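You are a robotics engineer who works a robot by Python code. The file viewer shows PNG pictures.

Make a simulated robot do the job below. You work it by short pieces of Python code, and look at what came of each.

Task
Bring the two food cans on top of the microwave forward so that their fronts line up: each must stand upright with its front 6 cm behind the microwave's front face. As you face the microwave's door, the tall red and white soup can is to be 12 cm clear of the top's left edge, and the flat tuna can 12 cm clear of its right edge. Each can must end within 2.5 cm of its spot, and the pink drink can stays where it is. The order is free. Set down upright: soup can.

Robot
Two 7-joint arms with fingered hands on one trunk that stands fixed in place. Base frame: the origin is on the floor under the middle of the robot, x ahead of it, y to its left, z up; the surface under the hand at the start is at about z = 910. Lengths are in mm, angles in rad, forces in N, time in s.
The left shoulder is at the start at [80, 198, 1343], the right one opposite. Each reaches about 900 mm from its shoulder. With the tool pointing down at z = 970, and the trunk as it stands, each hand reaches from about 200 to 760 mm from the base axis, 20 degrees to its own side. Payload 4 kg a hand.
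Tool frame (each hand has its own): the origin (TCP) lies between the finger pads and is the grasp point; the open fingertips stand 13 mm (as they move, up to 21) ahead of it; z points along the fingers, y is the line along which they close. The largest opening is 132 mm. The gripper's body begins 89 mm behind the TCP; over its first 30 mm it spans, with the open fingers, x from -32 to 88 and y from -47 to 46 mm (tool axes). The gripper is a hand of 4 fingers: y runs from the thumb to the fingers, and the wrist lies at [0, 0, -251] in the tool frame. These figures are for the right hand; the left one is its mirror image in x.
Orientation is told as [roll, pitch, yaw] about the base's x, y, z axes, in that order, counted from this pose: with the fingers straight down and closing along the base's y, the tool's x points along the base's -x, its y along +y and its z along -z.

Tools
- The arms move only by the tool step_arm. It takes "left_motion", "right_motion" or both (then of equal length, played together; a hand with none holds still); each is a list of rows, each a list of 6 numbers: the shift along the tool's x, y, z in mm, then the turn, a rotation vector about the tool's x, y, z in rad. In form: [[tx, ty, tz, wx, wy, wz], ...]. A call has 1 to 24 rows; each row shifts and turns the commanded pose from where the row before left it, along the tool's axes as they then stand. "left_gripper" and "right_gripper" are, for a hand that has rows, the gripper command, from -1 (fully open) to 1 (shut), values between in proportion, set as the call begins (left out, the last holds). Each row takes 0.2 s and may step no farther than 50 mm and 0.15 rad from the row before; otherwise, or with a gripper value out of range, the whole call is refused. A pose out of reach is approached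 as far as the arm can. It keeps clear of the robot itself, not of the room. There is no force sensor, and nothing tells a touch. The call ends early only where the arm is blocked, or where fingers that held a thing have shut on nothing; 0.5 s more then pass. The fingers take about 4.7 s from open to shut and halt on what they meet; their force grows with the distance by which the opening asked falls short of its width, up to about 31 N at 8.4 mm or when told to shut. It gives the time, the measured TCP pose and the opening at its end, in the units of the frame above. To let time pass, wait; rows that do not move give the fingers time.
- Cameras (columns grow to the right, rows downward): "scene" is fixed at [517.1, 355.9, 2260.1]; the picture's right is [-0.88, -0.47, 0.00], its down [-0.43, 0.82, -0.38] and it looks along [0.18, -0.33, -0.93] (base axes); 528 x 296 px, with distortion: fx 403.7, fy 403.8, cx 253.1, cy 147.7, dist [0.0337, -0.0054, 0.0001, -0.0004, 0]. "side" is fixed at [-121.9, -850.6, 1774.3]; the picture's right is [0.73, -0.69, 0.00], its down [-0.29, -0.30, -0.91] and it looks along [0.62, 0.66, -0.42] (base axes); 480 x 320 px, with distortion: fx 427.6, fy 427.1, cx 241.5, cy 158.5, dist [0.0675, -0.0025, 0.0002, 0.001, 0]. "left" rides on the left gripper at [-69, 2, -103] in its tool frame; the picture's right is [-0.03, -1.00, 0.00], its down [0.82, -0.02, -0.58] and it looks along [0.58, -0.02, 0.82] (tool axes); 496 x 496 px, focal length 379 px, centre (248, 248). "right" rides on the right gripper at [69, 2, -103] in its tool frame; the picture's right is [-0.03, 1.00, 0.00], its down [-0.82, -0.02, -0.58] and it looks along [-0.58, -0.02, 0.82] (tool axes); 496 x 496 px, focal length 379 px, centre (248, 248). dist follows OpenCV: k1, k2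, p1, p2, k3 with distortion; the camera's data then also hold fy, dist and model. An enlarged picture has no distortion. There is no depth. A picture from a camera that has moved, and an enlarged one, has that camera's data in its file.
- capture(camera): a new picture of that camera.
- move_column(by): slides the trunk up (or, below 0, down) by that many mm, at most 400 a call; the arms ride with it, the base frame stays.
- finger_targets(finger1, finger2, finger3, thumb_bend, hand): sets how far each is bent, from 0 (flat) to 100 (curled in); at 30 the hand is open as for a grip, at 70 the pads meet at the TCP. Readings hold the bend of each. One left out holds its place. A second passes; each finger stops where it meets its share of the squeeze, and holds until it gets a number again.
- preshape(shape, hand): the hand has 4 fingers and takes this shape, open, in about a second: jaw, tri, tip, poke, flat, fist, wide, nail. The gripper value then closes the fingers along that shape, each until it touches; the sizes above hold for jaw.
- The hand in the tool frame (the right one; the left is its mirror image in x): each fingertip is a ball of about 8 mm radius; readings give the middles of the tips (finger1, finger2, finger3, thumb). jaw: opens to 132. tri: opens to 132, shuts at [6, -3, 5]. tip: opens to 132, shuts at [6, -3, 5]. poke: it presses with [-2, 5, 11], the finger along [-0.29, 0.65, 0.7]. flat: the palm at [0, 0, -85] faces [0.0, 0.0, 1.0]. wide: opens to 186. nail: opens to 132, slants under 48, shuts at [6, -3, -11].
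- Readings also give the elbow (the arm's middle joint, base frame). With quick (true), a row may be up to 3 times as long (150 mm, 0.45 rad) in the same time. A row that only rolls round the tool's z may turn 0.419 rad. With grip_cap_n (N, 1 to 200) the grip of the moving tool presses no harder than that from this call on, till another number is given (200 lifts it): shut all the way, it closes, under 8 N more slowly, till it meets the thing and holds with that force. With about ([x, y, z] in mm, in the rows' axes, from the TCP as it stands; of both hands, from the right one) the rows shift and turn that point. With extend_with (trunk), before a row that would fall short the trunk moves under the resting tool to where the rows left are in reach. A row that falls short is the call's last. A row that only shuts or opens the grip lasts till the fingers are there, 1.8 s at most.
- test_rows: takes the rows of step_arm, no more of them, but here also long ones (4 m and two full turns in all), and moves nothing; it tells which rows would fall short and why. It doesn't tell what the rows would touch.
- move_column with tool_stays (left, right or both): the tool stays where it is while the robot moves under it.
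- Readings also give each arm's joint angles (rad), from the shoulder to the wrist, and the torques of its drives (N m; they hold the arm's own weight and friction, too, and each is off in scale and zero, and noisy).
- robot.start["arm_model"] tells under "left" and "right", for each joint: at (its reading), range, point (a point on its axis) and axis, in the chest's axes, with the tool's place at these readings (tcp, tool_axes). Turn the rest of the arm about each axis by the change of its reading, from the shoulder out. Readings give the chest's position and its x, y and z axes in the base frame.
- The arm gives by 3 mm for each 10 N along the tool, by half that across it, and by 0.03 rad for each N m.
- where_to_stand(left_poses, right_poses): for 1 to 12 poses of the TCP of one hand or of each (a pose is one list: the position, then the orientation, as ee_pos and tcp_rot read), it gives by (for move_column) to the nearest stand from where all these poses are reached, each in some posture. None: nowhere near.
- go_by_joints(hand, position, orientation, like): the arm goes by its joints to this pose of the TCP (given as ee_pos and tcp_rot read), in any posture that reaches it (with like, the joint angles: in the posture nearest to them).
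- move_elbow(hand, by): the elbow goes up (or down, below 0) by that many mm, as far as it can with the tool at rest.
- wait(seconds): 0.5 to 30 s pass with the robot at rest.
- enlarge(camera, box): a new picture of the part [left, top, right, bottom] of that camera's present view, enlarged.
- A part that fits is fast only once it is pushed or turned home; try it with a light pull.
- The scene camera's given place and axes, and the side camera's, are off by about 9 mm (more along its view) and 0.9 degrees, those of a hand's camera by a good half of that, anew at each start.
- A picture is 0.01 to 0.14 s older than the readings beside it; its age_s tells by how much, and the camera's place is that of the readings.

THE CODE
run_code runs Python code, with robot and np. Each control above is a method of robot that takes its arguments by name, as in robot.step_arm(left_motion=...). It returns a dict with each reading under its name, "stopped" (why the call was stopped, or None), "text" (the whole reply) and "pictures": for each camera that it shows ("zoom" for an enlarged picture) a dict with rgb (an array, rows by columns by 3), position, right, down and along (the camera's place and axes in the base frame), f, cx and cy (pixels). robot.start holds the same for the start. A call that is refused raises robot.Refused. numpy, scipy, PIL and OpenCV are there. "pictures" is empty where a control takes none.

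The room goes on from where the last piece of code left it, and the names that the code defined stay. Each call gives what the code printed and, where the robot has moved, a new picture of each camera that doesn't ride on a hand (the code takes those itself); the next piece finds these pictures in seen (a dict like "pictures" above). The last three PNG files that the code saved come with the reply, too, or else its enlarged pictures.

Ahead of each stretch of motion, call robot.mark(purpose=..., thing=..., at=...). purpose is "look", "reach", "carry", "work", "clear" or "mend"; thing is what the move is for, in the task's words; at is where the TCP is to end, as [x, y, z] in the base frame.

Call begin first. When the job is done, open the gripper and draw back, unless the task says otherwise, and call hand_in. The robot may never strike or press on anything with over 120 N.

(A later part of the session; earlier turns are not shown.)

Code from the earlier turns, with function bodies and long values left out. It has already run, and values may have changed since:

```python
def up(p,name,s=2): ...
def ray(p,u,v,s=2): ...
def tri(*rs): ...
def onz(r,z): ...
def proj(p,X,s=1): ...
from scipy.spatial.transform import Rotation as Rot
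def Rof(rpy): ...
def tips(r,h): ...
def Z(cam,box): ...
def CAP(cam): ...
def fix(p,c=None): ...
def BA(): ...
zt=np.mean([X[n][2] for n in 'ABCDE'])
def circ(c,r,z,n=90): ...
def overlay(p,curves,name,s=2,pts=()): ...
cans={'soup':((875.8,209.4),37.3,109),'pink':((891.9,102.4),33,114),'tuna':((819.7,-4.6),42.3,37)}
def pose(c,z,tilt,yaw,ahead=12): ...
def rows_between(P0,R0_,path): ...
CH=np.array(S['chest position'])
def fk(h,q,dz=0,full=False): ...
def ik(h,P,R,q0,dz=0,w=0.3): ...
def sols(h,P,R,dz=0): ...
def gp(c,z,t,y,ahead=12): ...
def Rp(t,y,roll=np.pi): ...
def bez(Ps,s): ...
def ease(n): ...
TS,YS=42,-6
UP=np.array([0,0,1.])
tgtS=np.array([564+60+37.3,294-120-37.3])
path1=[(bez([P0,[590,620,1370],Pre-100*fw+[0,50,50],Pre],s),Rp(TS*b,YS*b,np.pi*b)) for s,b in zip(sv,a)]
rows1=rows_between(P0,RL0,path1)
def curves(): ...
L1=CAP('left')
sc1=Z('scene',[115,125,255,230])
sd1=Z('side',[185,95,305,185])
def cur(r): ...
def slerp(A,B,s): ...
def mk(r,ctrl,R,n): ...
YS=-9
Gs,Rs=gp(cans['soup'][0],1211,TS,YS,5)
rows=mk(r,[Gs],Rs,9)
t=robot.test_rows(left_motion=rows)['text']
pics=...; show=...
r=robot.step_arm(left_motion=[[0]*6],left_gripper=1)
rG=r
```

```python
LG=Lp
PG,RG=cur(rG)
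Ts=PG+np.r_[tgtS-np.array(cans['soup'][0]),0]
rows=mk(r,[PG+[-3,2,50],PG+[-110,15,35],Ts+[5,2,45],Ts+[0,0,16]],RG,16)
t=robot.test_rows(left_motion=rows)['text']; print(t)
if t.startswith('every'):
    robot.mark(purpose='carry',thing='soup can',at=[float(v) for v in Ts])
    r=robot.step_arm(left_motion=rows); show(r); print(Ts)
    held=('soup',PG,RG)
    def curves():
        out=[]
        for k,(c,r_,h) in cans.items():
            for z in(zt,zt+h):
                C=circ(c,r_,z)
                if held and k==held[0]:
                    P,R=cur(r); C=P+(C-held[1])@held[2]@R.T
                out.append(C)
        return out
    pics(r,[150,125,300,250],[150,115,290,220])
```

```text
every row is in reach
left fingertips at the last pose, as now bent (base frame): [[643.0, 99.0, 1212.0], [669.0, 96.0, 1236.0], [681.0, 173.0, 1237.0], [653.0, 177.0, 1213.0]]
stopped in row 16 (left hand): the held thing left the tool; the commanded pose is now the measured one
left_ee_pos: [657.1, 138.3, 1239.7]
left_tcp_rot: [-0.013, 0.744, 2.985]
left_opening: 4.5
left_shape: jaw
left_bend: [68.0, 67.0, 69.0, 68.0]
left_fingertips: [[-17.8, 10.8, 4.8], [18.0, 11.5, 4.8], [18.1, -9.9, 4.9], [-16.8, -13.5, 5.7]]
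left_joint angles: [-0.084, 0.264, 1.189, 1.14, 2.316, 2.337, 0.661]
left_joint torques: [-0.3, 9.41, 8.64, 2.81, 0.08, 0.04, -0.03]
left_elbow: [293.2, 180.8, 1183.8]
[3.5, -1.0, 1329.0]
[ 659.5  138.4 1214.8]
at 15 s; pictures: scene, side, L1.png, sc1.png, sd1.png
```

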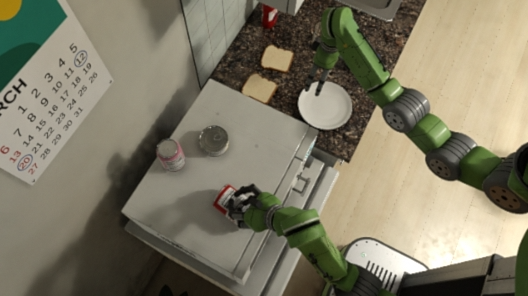

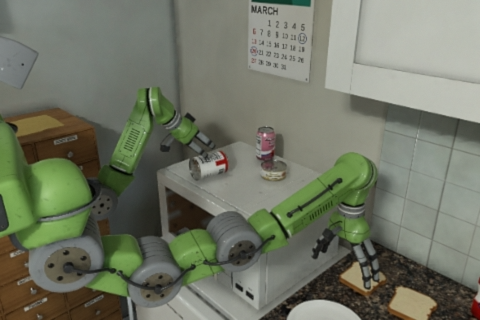

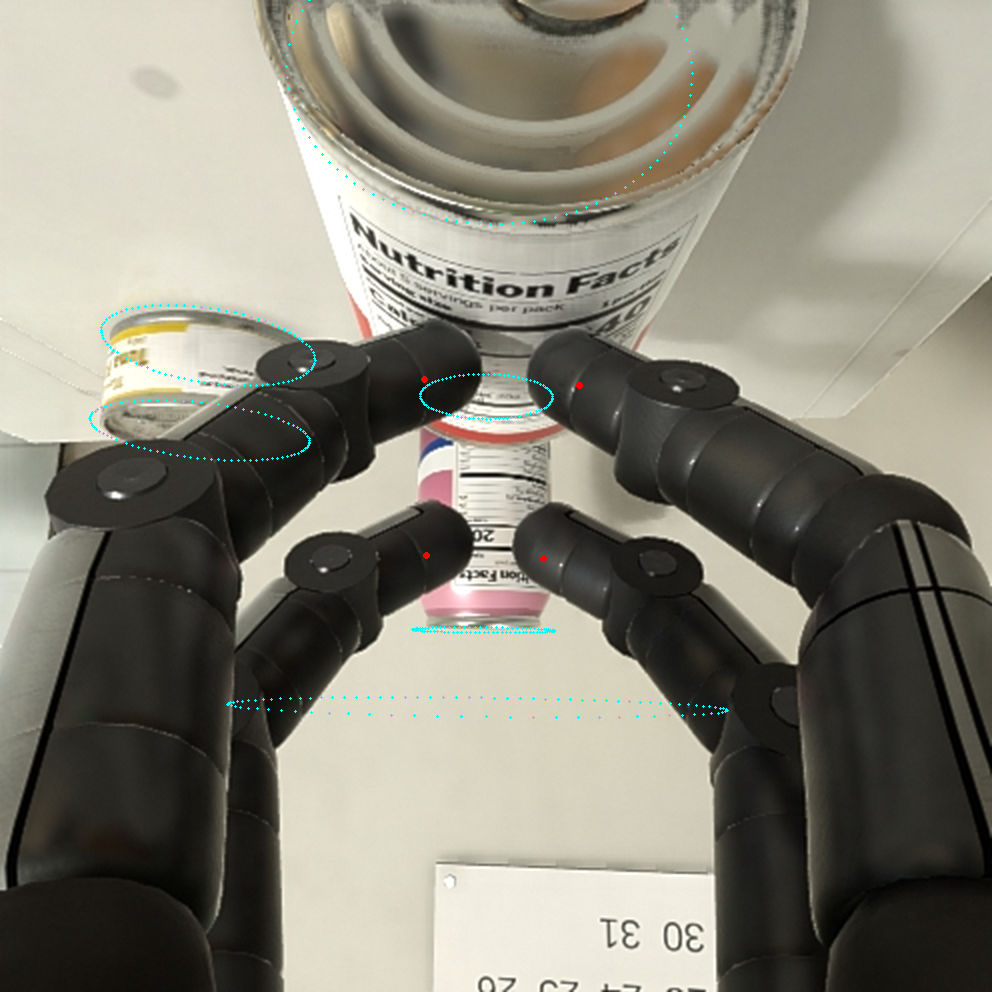

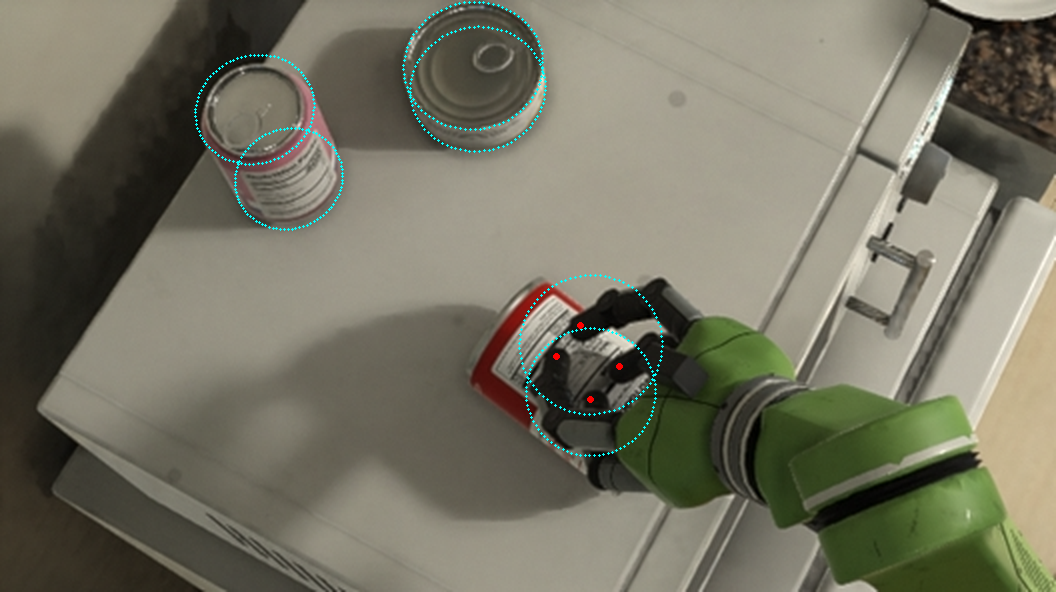

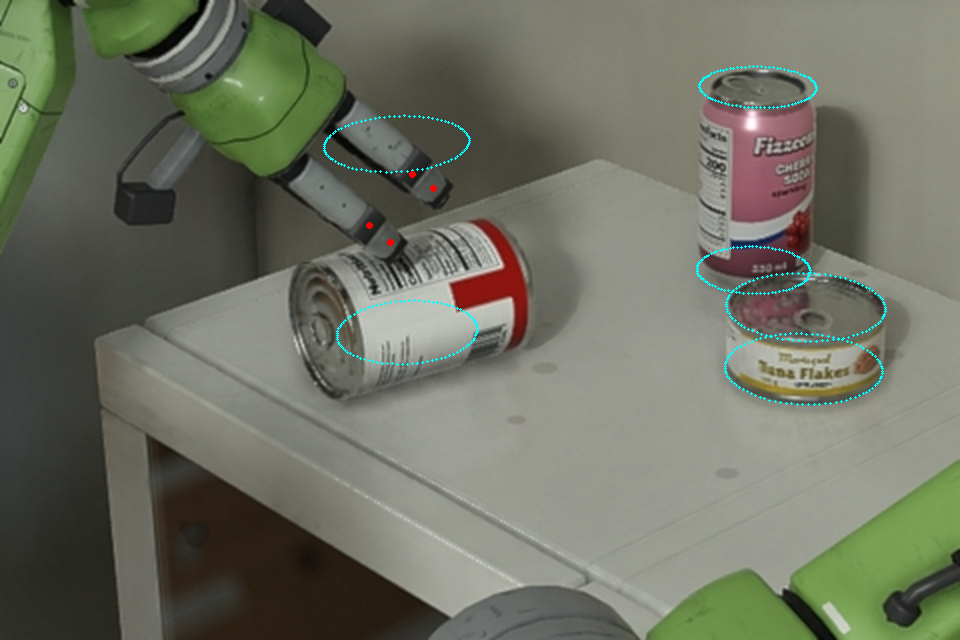

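```python
held=None; soup0=cans.pop('soup')
def ring(c,ax,r_,n=90):
    ax=np.array(ax,float); u=np.cross(ax,[0.3,0.9,0.1]); u/=np.linalg.norm(u); v=np.cross(ax,u); a=np.linspace(0,2*np.pi,n)[:,None]
    return np.array(c)+r_*(np.cos(a)*u+np.sin(a)*v)
def cyl(c,ax,r_=37.2,h=108): return [ring(np.array(c)+s*h/2*np.array(ax),ax,r_) for s in(-1,1)]
ptop=onz(ray(fix(sdp),324,330),zt+37.2); pbot=onz(ray(fix(scp),509,330),zt+37.2); print(ptop,pbot,np.linalg.norm(ptop-pbot))
cc=(ptop+pbot)/2; ax=(ptop-pbot)/np.linalg.norm(ptop-pbot); print(cc,np.degrees(np.arctan2(-ax[1],-ax[0])))
sc2=Z('scene',[195,172,280,232]); overlay(sc2,cyl(cc,ax),'sc1.png')
sd2=Z('side',[170,135,250,190]); overlay(sd2,cyl(cc,ax),'sd1.png')
L2=CAP('left'); overlay(L2,cyl(cc,ax),'L1.png')
```

```text
[ 614.61  148.54 1176.89] [ 718.09  129.98 1176.89] 105.12243996155979
[ 666.35  139.26 1176.89] -10.16678381677859
at 15 s; pictures: sc1.png, sd1.png, L1.png
```

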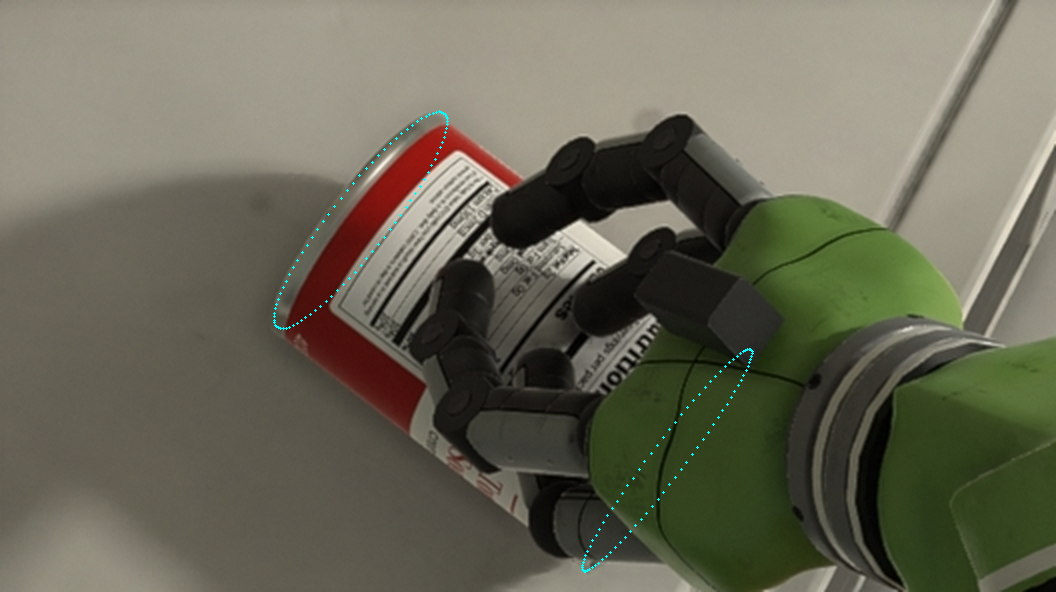

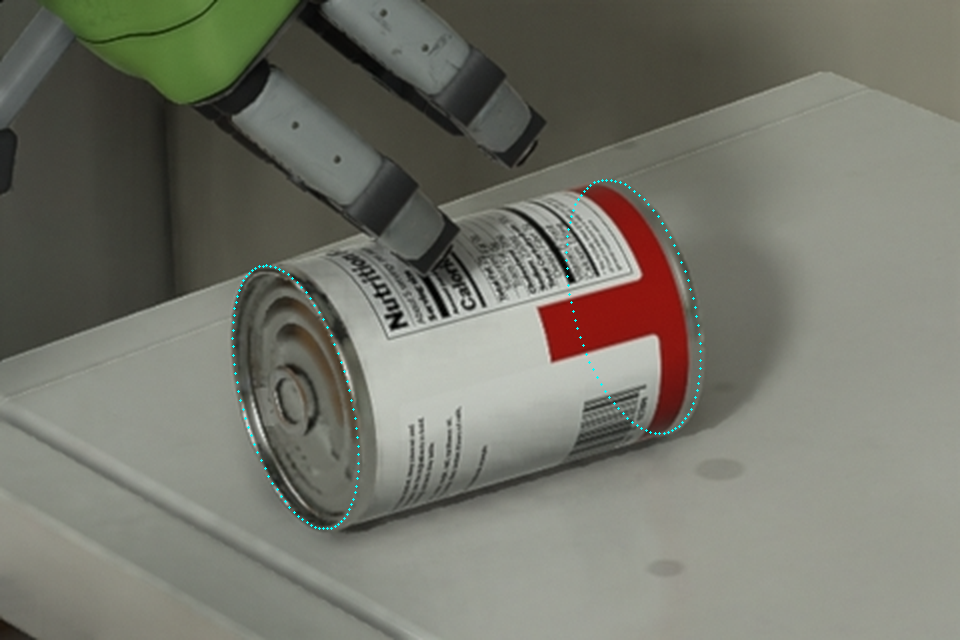

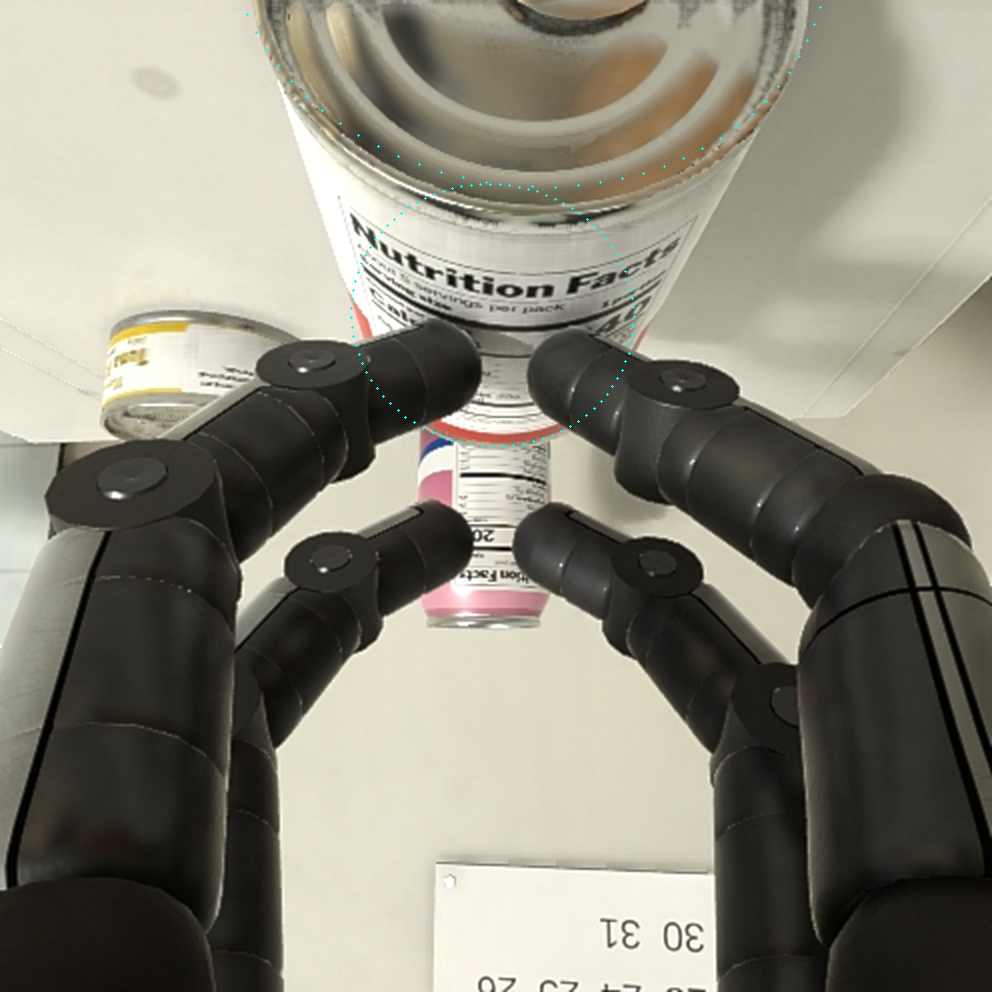

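```python
cc=np.array([666.,139.5,zt+37.2]); YC=-9.5; ax=-np.array([np.cos(np.radians(YC)),np.sin(np.radians(YC)),0])
o,d=ray(fix(scp),872,243); print('handle top root',o+d*(564-o[0])/d[0])
o,d=ray(fix(scp),912,165); print('knob',o+d*(564-o[0])/d[0])
R1=Rp(0,YC); G1=np.r_[(cc+6*ax)[:2],zt+22]
loc=R1.T@(cc-G1)
q0=np.array(r['left_joint angles']); dz=r['chest position'][2]-CH[2]
for psi in(25,45):
    R2=Rp(90,psi,0); c2=np.r_[tgtS,zt+54]
    q,e=ik('left',G1,R1,q0,dz); print('psi',psi,q,e)
    path=[(G1+75*UP,R1),(G1,R1),(G1+25*UP,R1)]
    for s in np.linspace(0,1,13)[1:]:
        R=slerp(R1,R2,s); c=bez([cc+25*UP,cc+70*UP,c2+15*UP],s); path.append((c-R@loc,R))
    path.append((c2-R2@loc,R2)); path.append((c2-R2@loc-90*R2[:,2]+30*UP,R2))
    for P,R in path[2:]:
        q,e=ik('left',P,R,q,dz); _,_,pts,axs=fk('left',q,dz,True); print(P.round(),q,round(e,1),'elbow',pts[3].round(),'wrist',pts[5].round(),'j6ax',axs[5])
    print(robot.test_rows(left_motion=rows_between(*cur(r),path))['text'])
_,_,pts,axs=fk('left',q0,dz,True)
cv=[ring(pts[5]+k*axs[5],axs[5],46) for k in(-20,60)]
sc3=Z('scene',[215,170,365,296]); overlay(sc3,cv,'sc1.png',pts=pts)
sd3=Z('side',[70,70,250,230]); overlay(sd3,cv,'sd1.png',pts=pts)
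```

```text
handle top root [564.   -88.94 969.26]
knob [ 564.   -154.62  970.79]
psi 25 [-0.1   0.98  0.87  0.16  2.    2.69  0.37] 0.0010835824652551246
[ 660.  140. 1187.] [-0.1   1.06  0.86  0.09  1.98  2.71  0.34] 0.0 elbow [ 371.  169. 1339.] wrist [ 660.  140. 1438.] j6ax [-0.76  0.42  0.5 ]
[ 660.  144. 1194.] [-0.16  1.14  0.81  0.03  1.82  2.69  0.2 ] 0.0 elbow [ 372.  150. 1354.] wrist [ 662.  103. 1442.] j6ax [-0.75  0.34  0.57]
[ 661.  147. 1201.] [-0.22  1.16  0.78  0.03  1.65  2.69  0.03] 0.0 elbow [ 371.  132. 1354.] wrist [ 659.   66. 1439.] j6ax [-0.76  0.24  0.6 ]
[ 662.  150. 1207.] [-0.28  1.12  0.8   0.03  1.51  2.65 -0.11] 0.0 elbow [ 365.  115. 1348.] wrist [ 649.   33. 1429.] j6ax [-0.77  0.17  0.61]
[ 663.  152. 1213.] [-0.34  1.04  0.88  0.03  1.41  2.56 -0.21] 0.0 elbow [ 355.  102. 1334.] wrist [ 635.    4. 1413.] j6ax [-0.78  0.13  0.61]
[ 665.  153. 1217.] [-0.39  0.92  0.99  0.03  1.35  2.44 -0.29] 0.0 elbow [ 340.   93. 1316.] wrist [ 615.  -20. 1393.] j6ax [-0.79  0.11  0.61]
[ 666.  154. 1221.] [-0.43  0.76  1.12  0.06  1.31  2.3  -0.36] 0.0 elbow [ 321.   88. 1292.] wrist [ 592.  -35. 1368.] j6ax [-0.79  0.11  0.6 ]
[ 668.  154. 1223.] [-0.46  0.58  1.25  0.11  1.3   2.14 -0.41] 0.0 elbow [ 300.   89. 1266.] wrist [ 567.  -43. 1341.] j6ax [-0.79  0.13  0.6 ]
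[ 670.  153. 1224.] [-0.48  0.38  1.38  0.17  1.3   1.96 -0.46] 0.0 elbow [ 275.   96. 1240.] wrist [ 540.  -43. 1313.] j6ax [-0.78  0.15  0.61]
[ 672.  152. 1224.] [-0.49  0.17  1.5   0.24  1.33  1.75 -0.5 ] 0.0 elbow [ 249.  108. 1216.] wrist [ 513.  -34. 1285.] j6ax [-0.76  0.18  0.62]
[ 673.  149. 1223.] [-0.48 -0.05  1.61  0.33  1.38  1.53 -0.54] 0.0 elbow [ 222.  124. 1196.] wrist [ 488.  -17. 1258.] j6ax [-0.73  0.2   0.65]
[ 674.  147. 1219.] [-0.46 -0.26  1.66  0.49  1.45  1.29 -0.6 ] 0.0 elbow [ 196.  141. 1174.] wrist [ 466.    7. 1235.] j6ax [-0.71  0.24  0.66]
[ 675.  143. 1215.] [-0.41 -0.43  1.66  0.66  1.56  1.04 -0.69] 0.0 elbow [ 172.  158. 1154.] wrist [ 447.   37. 1215.] j6ax [-0.69  0.29  0.67]
[ 675.  143. 1200.] [-0.41 -0.44  1.63  0.67  1.54  1.03 -0.65] 0.0 elbow [ 170.  159. 1148.] wrist [ 447.   37. 1200.] j6ax [-0.68  0.26  0.69]
[ 594.  105. 1230.] [-0.61 -0.67  1.66  1.01  1.45  1.29 -0.85] 0.0 elbow [ 126.  166. 1135.] wrist [ 366.   -1. 1230.] j6ax [-0.73  0.38  0.57]
every row is in reach
left fingertips at the last pose, as now bent (base frame): [[594.0, 118.0, 1242.0], [594.0, 119.0, 1206.0], [603.0, 99.0, 1206.0], [606.0, 96.0, 1242.0]]
psi 45 [-0.1   0.98  0.87  0.16  2.    2.69  0.37] 0.0010835824652551246
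[ 660.  140. 1187.] [-0.1   1.06  0.86  0.09  1.98  2.71  0.34] 0.0 elbow [ 371.  169. 1339.] wrist [ 660.  140. 1438.] j6ax [-0.76  0.42  0.5 ]
[ 660.  144. 1194.] [-0.16  1.19  0.74  0.03  1.82  2.72  0.19] 0.0 elbow [ 377.  152. 1359.] wrist [ 669.  106. 1443.] j6ax [-0.74  0.33  0.58]
[ 660.  146. 1201.] [-0.21  1.27  0.63  0.03  1.63  2.75  0.02] 0.0 elbow [ 381.  134. 1366.] wrist [ 673.   71. 1441.] j6ax [-0.75  0.21  0.63]
[ 660.  149. 1207.] [-0.26  1.3   0.57  0.03  1.47  2.74 -0.12] 0.0 elbow [ 381.  116. 1367.] wrist [ 671.   38. 1432.] j6ax [-0.75  0.12  0.65]
[ 661.  151. 1213.] [-0.32  1.28  0.56  0.03  1.34  2.71 -0.25] 0.0 elbow [ 378.  101. 1361.] wrist [ 665.    7. 1418.] j6ax [-0.76  0.04  0.65]
[ 662.  153. 1217.] [-0.36  1.2   0.62  0.03  1.24  2.65 -0.35] 0.0 elbow [ 370.   88. 1346.] wrist [ 653.  -20. 1400.] j6ax [-0.77 -0.01  0.64]
[ 663.  154. 1220.] [-0.41  1.09  0.73  0.03  1.16  2.56 -0.44] 0.0 elbow [ 358.   79. 1327.] wrist [ 637.  -41. 1377.] j6ax [-0.78 -0.04  0.63]
[ 665.  155. 1223.] [-0.44  0.94  0.87  0.04  1.12  2.43 -0.5 ] 0.0 elbow [ 343.   74. 1304.] wrist [ 617.  -56. 1351.] j6ax [-0.78 -0.04  0.62]
[ 666.  154. 1224.] [-0.47  0.77  1.01  0.06  1.1   2.29 -0.55] 0.0 elbow [ 324.   73. 1278.] wrist [ 595.  -65. 1323.] j6ax [-0.79 -0.04  0.61]
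[ 668.  154. 1224.] [-0.5   0.58  1.15  0.1   1.1   2.12 -0.59] 0.0 elbow [ 302.   78. 1251.] wrist [ 570.  -67. 1294.] j6ax [-0.79 -0.02  0.62]
[ 670.  152. 1222.] [-0.51  0.39  1.28  0.15  1.11  1.94 -0.63] 0.0 elbow [ 278.   87. 1226.] wrist [ 544.  -61. 1266.] j6ax [-0.78 -0.    0.63]
[ 671.  150. 1219.] [-0.51  0.19  1.41  0.21  1.14  1.75 -0.65] 0.0 elbow [ 253.  101. 1204.] wrist [ 519.  -49. 1239.] j6ax [-0.76  0.01  0.65]
[ 672.  147. 1215.] [-0.5  -0.02  1.53  0.27  1.18  1.54 -0.67] 0.0 elbow [ 226.  118. 1187.] wrist [ 494.  -30. 1215.] j6ax [-0.73  0.03  0.68]
[ 672.  147. 1200.] [-0.5  -0.03  1.51  0.27  1.17  1.54 -0.63] 0.0 elbow [ 226.  118. 1182.] wrist [ 494.  -30. 1200.] j6ax [-0.72  0.01  0.7 ]
[ 608.   84. 1230.] [-0.69 -0.11  1.64  0.28  1.04  1.79 -0.8 ] 0.0 elbow [ 196.  101. 1191.] wrist [ 431.  -94. 1230.] j6ax [-0.79  0.09  0.6 ]
every row is in reach
left fingertips at the last pose, as now bent (base frame): [[605.0, 96.0, 1242.0], [604.0, 97.0, 1206.0], [620.0, 81.0, 1206.0], [624.0, 79.0, 1242.0]]
at 15 s; pictures: scene, side, sc1.png, sd1.png
```

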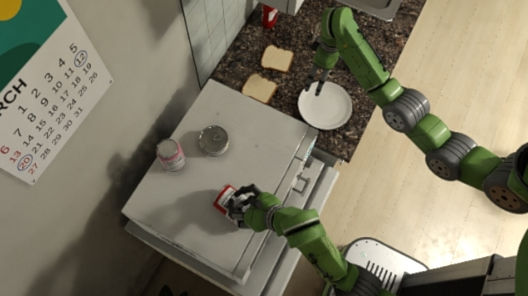

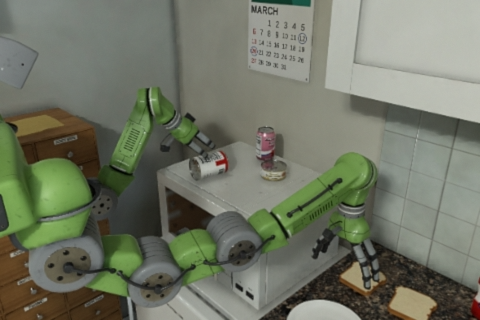

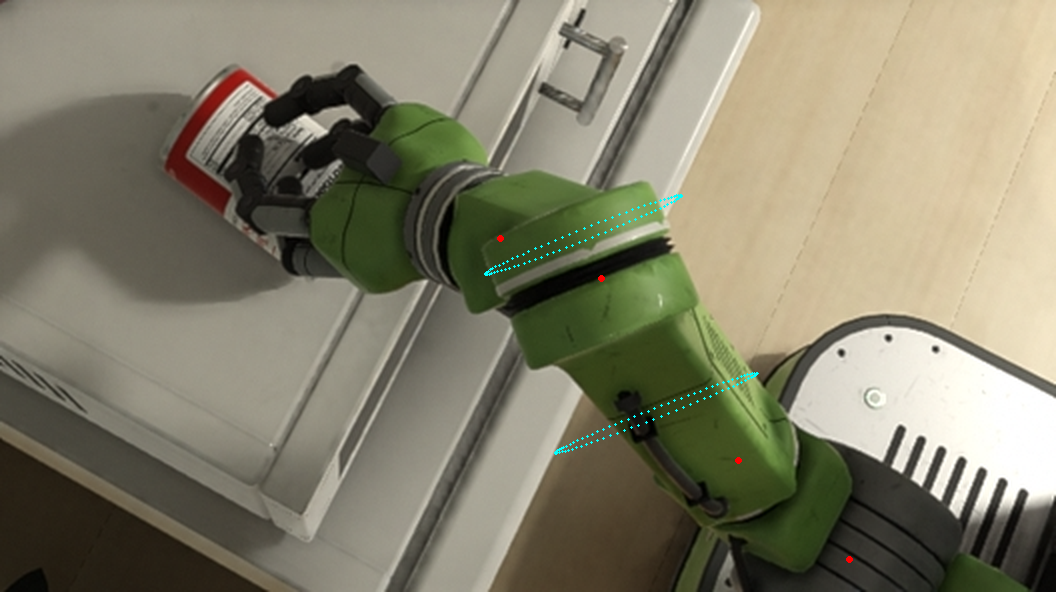

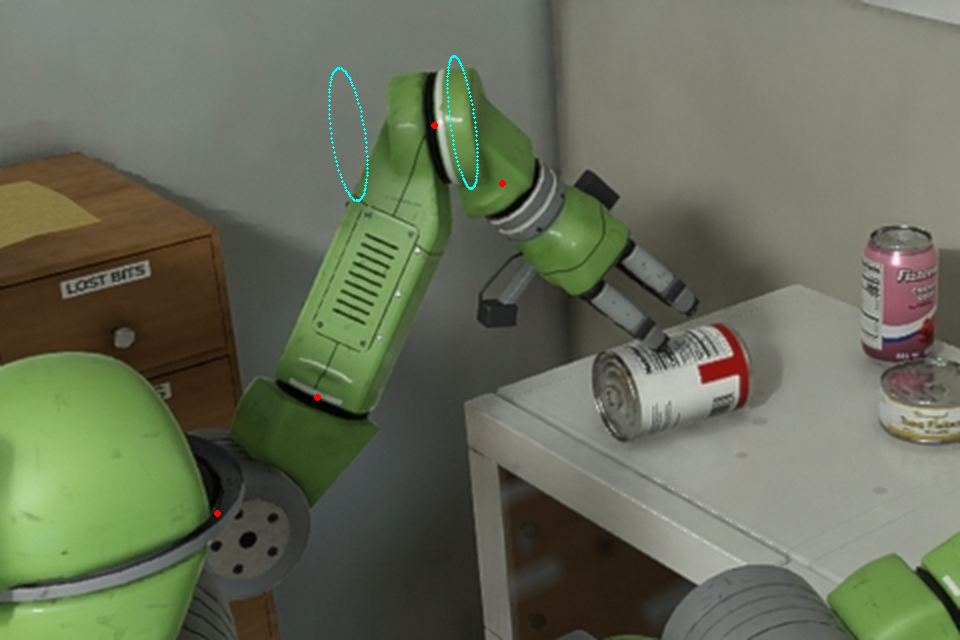

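```python
G1=np.r_[(cc+10*ax)[:2],zt+22]
P,R=cur(r); A=np.r_[G1[:2],1243]
path=[(bez([P,P+10*UP,A],s),slerp(R,R1,s)) for s in ease(14)]+[(bez([A,G1],s),R1) for s in ease(10)]
rows=rows_between(P,R,path)
t=robot.test_rows(left_motion=rows)['text']; print(t)
if t.startswith('every'):
    robot.mark(purpose='mend',thing='soup can',at=[float(v) for v in G1])
    r=robot.step_arm(left_motion=rows,left_gripper=1-104/66); show(r); print(G1)
    def curves(): return [circ(c,r_,z) for c,r_,h in cans.values() for z in (zt,zt+h)]+cyl(cc,ax)
    pics(r,[170,150,300,250],[160,115,280,205])
```

```text
every row is in reach
left fingertips at the last pose, as now bent (base frame): [[638.0, 134.0, 1150.0], [673.0, 127.0, 1150.0], [677.0, 149.0, 1150.0], [642.0, 159.0, 1149.0]]
None
left_ee_pos: [659.0, 141.5, 1155.1]
left_tcp_rot: [0.005, -0.004, 2.975]
left_opening: 102.6
left_shape: jaw
left_bend: [39.0, 39.0, 39.0, 39.0]
left_fingertips: [[-18.3, 60.1, 5.1], [18.1, 59.8, 4.6], [17.6, -59.5, 4.8], [-18.4, -59.6, 6.5]]
left_joint angles: [-0.094, 0.915, 0.901, 0.223, 1.927, 2.777, 0.281]
left_joint torques: [0.38, 19.19, 12.6, 6.97, 0.14, -0.07, 0.06]
left_elbow: [368.0, 168.3, 1303.6]
[5.3, -0.7, 1329.3]
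[ 656.14  141.15 1161.69]
at 21 s; pictures: scene, side, L1.png, sc1.png, sd1.png
```

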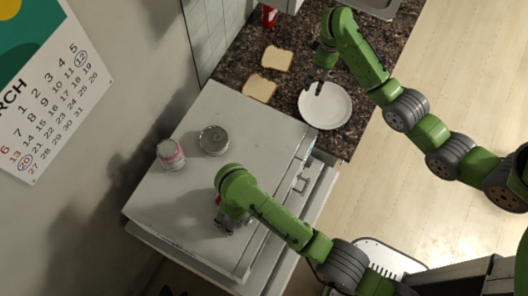

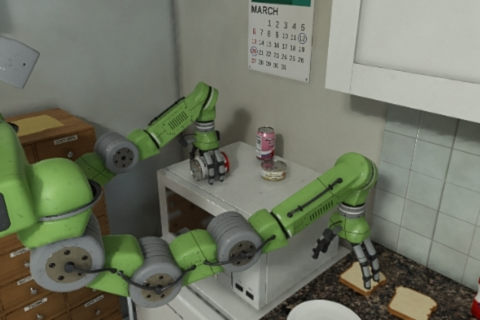

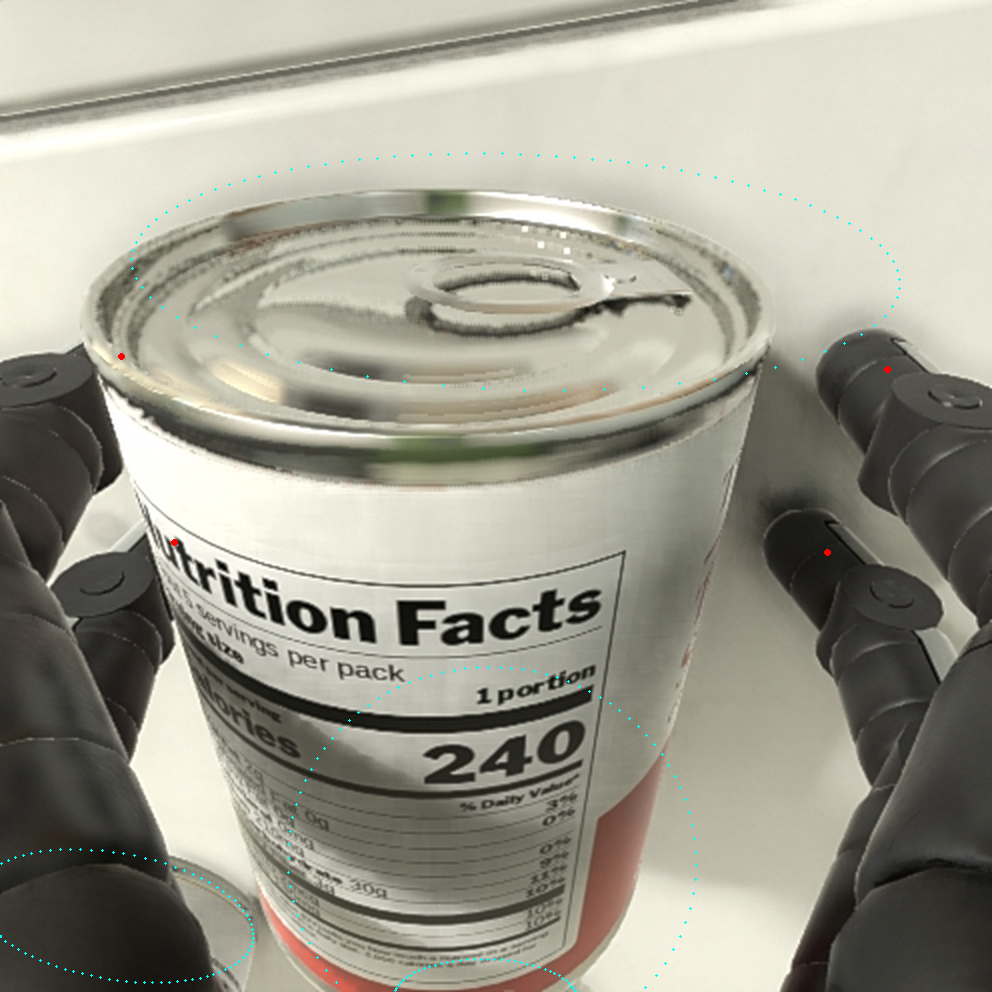

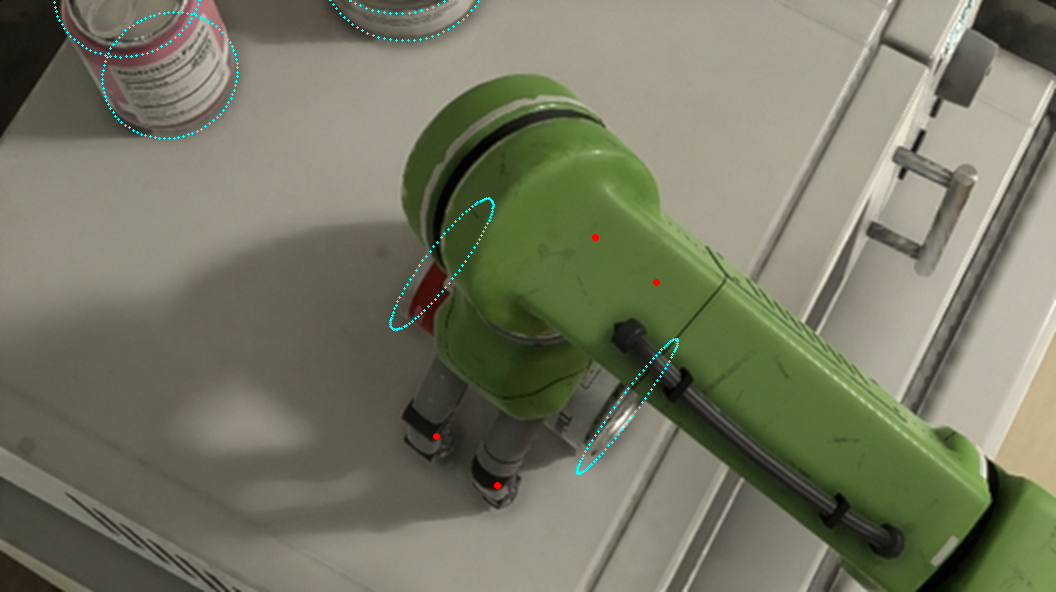

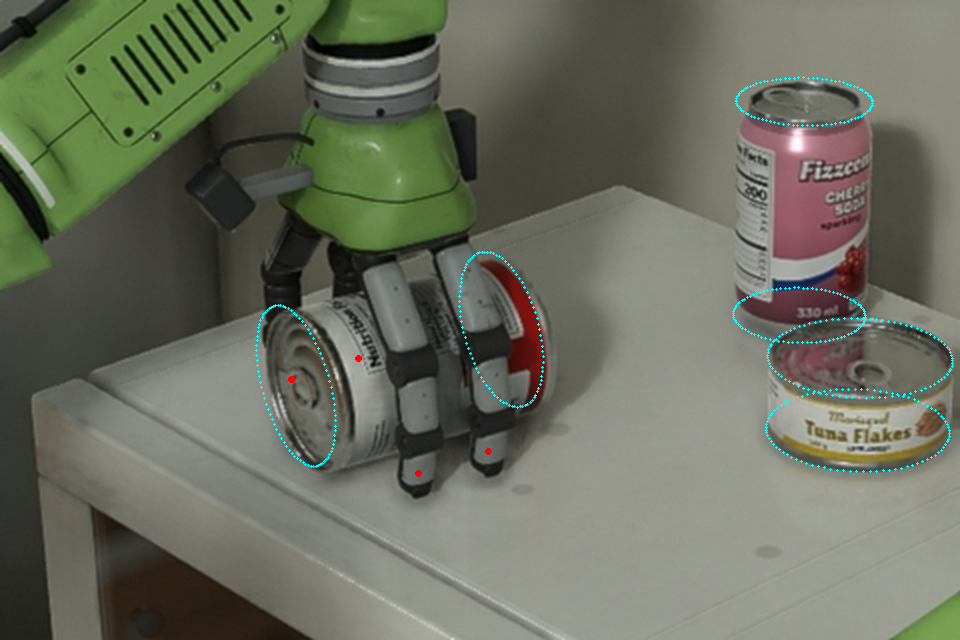

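```python
P,R=cur(r); G1=P+7*R1[:,1]+3*UP; print(G1)
robot.mark(purpose='mend',thing='soup can',at=[float(v) for v in G1])
r=robot.step_arm(left_motion=mk(r,[G1],R1,3)+[[0]*6]*8,left_gripper=1); show(r)
cc=cc+8*R1[:,1]
pics(r,[170,150,300,250],[160,115,280,205])
```

```text
[ 657.84  134.6  1158.1 ]
None
left_ee_pos: [656.4, 135.3, 1154.9]
left_tcp_rot: [0.003, -0.004, 2.975]
left_opening: 38.8
left_shape: jaw
left_bend: [67.0, 69.0, 69.0, 57.0]
left_fingertips: [[-17.9, 16.3, -0.2], [17.9, 14.1, -2.1], [18.3, -13.3, -1.6], [-19.8, -22.3, 1.0]]
left_joint angles: [-0.106, 0.908, 0.925, 0.209, 1.915, 2.789, 0.283]
left_joint torques: [-0.45, 20.6, 14.31, 7.56, 0.01, -0.16, 0.01]
left_elbow: [362.3, 166.2, 1304.0]
[6.1, -1.3, 1329.6]
at 24 s; pictures: scene, side, L1.png, sc1.png, sd1.png
```

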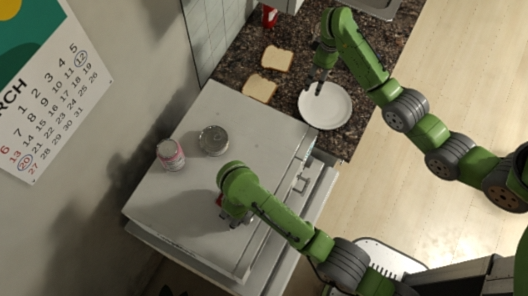

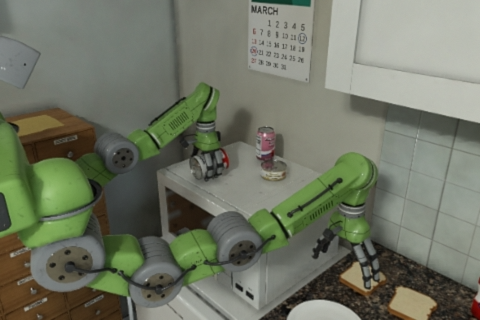

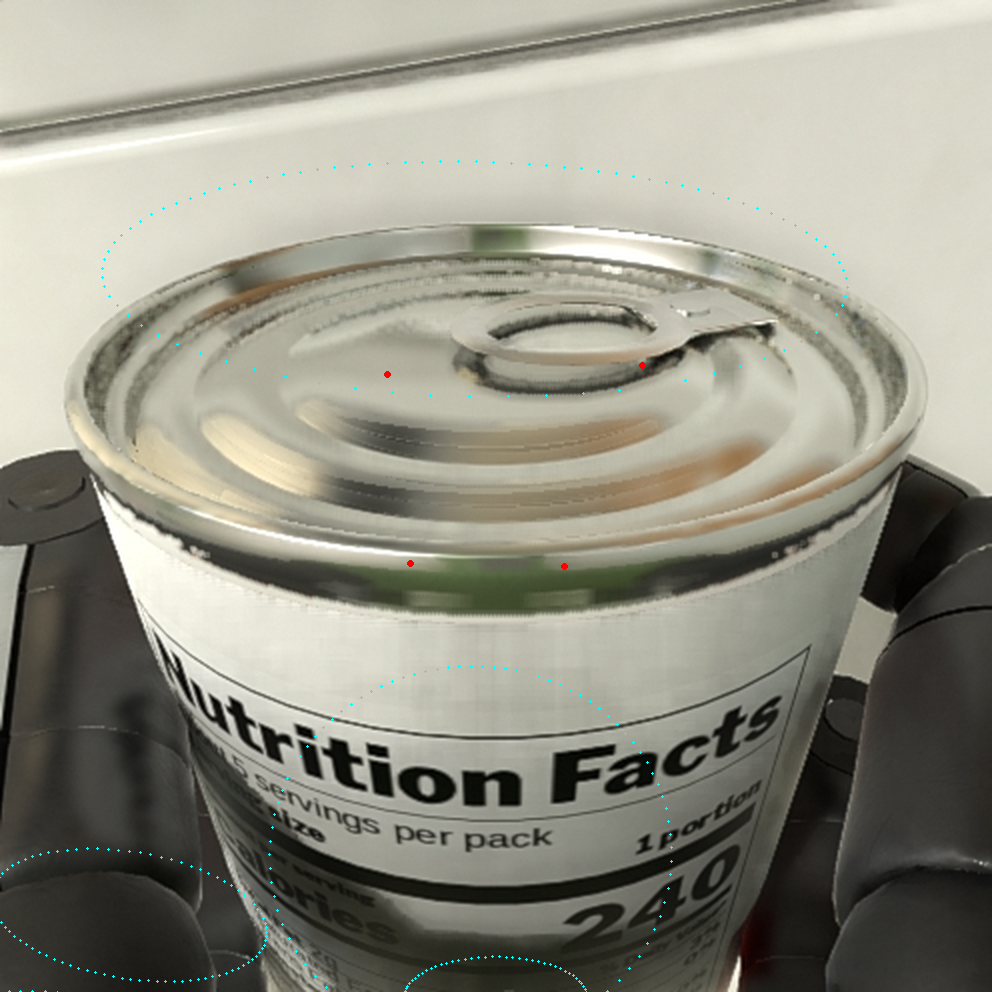

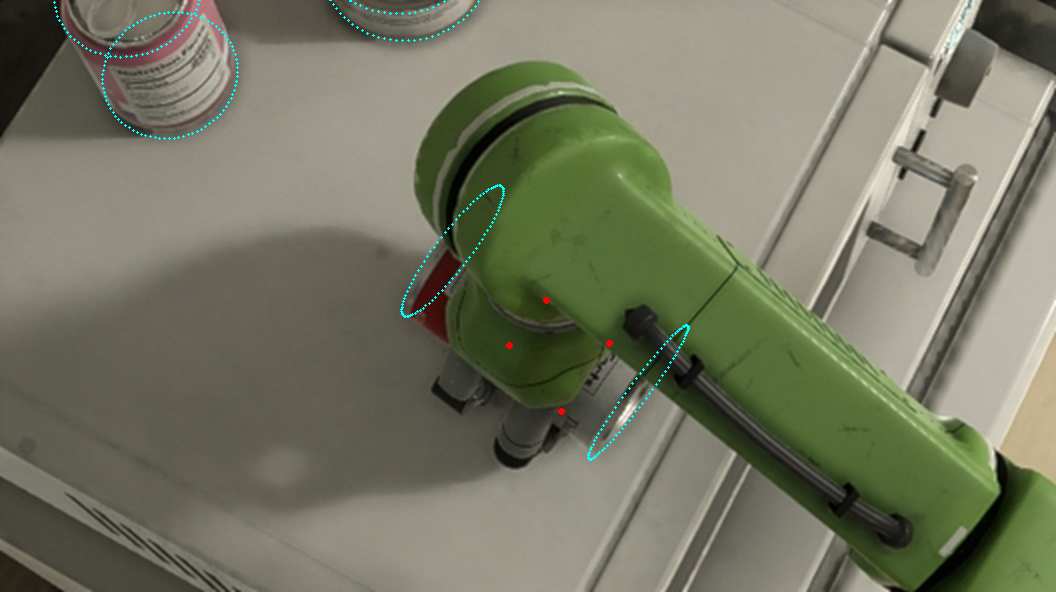

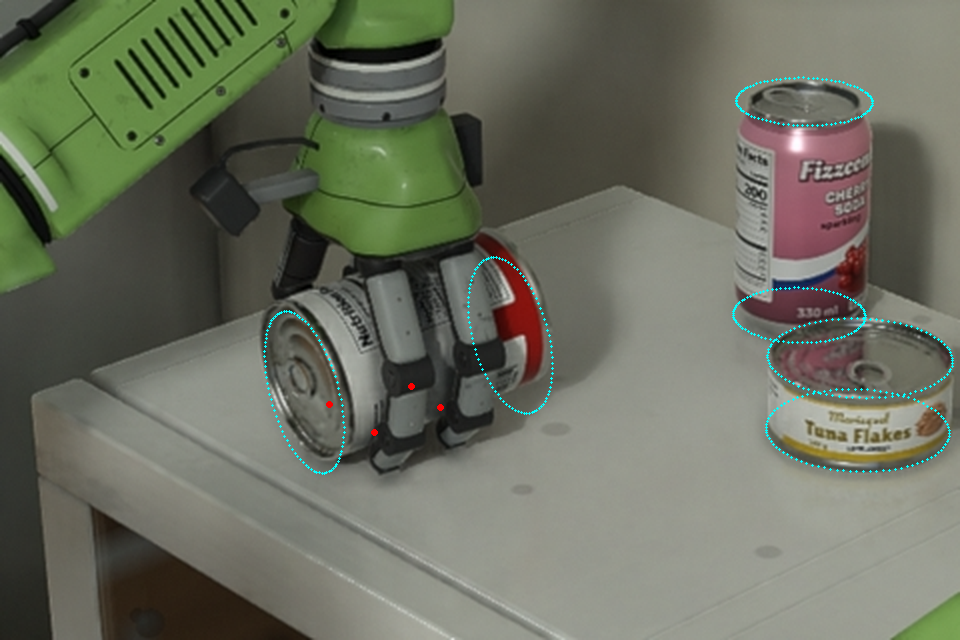

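```python
P,R=cur(r); Lw=Lp
loc=np.array([13.,0,-35]); c1=P+R@loc
PSI=30; R2=Rp(90,PSI,0); c2=np.r_[tgtS,zt+54]
lift=[(P+34*UP*s,R) for s in ease(5)]
w=np.r_[.25,.55,.8,np.ones(17),.85,.65,.4,.2]; sv=np.cumsum(w)/w.sum()
turn=[]
for s in sv:
    Rk=slerp(R,R2,s); turn.append((bez([c1+34*UP,c1+58*UP,c2+24*UP],s)-Rk@loc,Rk))
rowsA=rows_between(P,R,lift); rowsB=rows_between(*lift[-1],turn)
print(np.linalg.norm(np.array(rowsB)[:,3:],axis=1).max())
t=robot.test_rows(left_motion=rows_between(P,R,lift[-1:]+turn[1:]))['text']; print(t)
if t.startswith('every'):
    robot.mark(purpose='mend',thing='soup can',at=[float(v) for v in c2-R2@loc])
    r=robot.step_arm(left_motion=rowsA); show(r)
    if r['stopped'] is None and r['left_opening']>15:
        r=robot.step_arm(left_motion=rowsB); show(r); print(turn[-1][0])
    P,R=cur(r); cc=P+R@loc; ax=-R[:,0]
    pics(r,[185,160,295,245],[160,120,280,210])
```

```text
0.12848188618443876
every row is in reach
left fingertips at the last pose, as now bent (base frame): [[681.0, 168.0, 1252.0], [682.0, 165.0, 1216.0], [696.0, 141.0, 1216.0], [703.0, 135.0, 1253.0]]
None
left_ee_pos: [657.2, 134.5, 1192.8]
left_tcp_rot: [-0.004, -0.003, 2.975]
left_opening: 37.4
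left_shape: jaw
left_bend: [67.0, 68.0, 69.0, 58.0]
left_fingertips: [[-18.2, 17.1, 0.3], [18.1, 15.1, -1.7], [18.5, -14.0, -0.9], [-18.8, -21.4, 2.1]]
left_joint angles: [-0.108, 1.026, 0.915, 0.112, 1.881, 2.82, 0.253]
left_joint torques: [-0.12, 21.3, 14.73, 7.9, 0.07, 0.01, 0.01]
left_elbow: [367.4, 166.4, 1335.5]
[5.9, -1.3, 1329.7]
None
left_ee_pos: [689.9, 153.6, 1235.8]
left_tcp_rot: [2.92, -1.561, -2.394]
left_opening: 37.4
left_shape: jaw
left_bend: [67.0, 68.0, 69.0, 58.0]
left_fingertips: [[-18.2, 17.1, 0.3], [17.6, 14.4, -0.6], [18.3, -14.1, -0.7], [-19.3, -21.4, 1.2]]
left_joint angles: [-0.412, -0.272, 1.597, 0.616, 1.504, 1.152, -0.756]
left_joint torques: [-0.28, 12.83, 16.92, 9.01, -1.28, -1.23, 0.06]
left_elbow: [196.2, 148.0, 1157.9]
[4.5, -0.7, 1325.6]
[ 691.61  154.2  1230.69]
at 30 s; pictures: scene, side, L1.png, sc1.png, sd1.png
```

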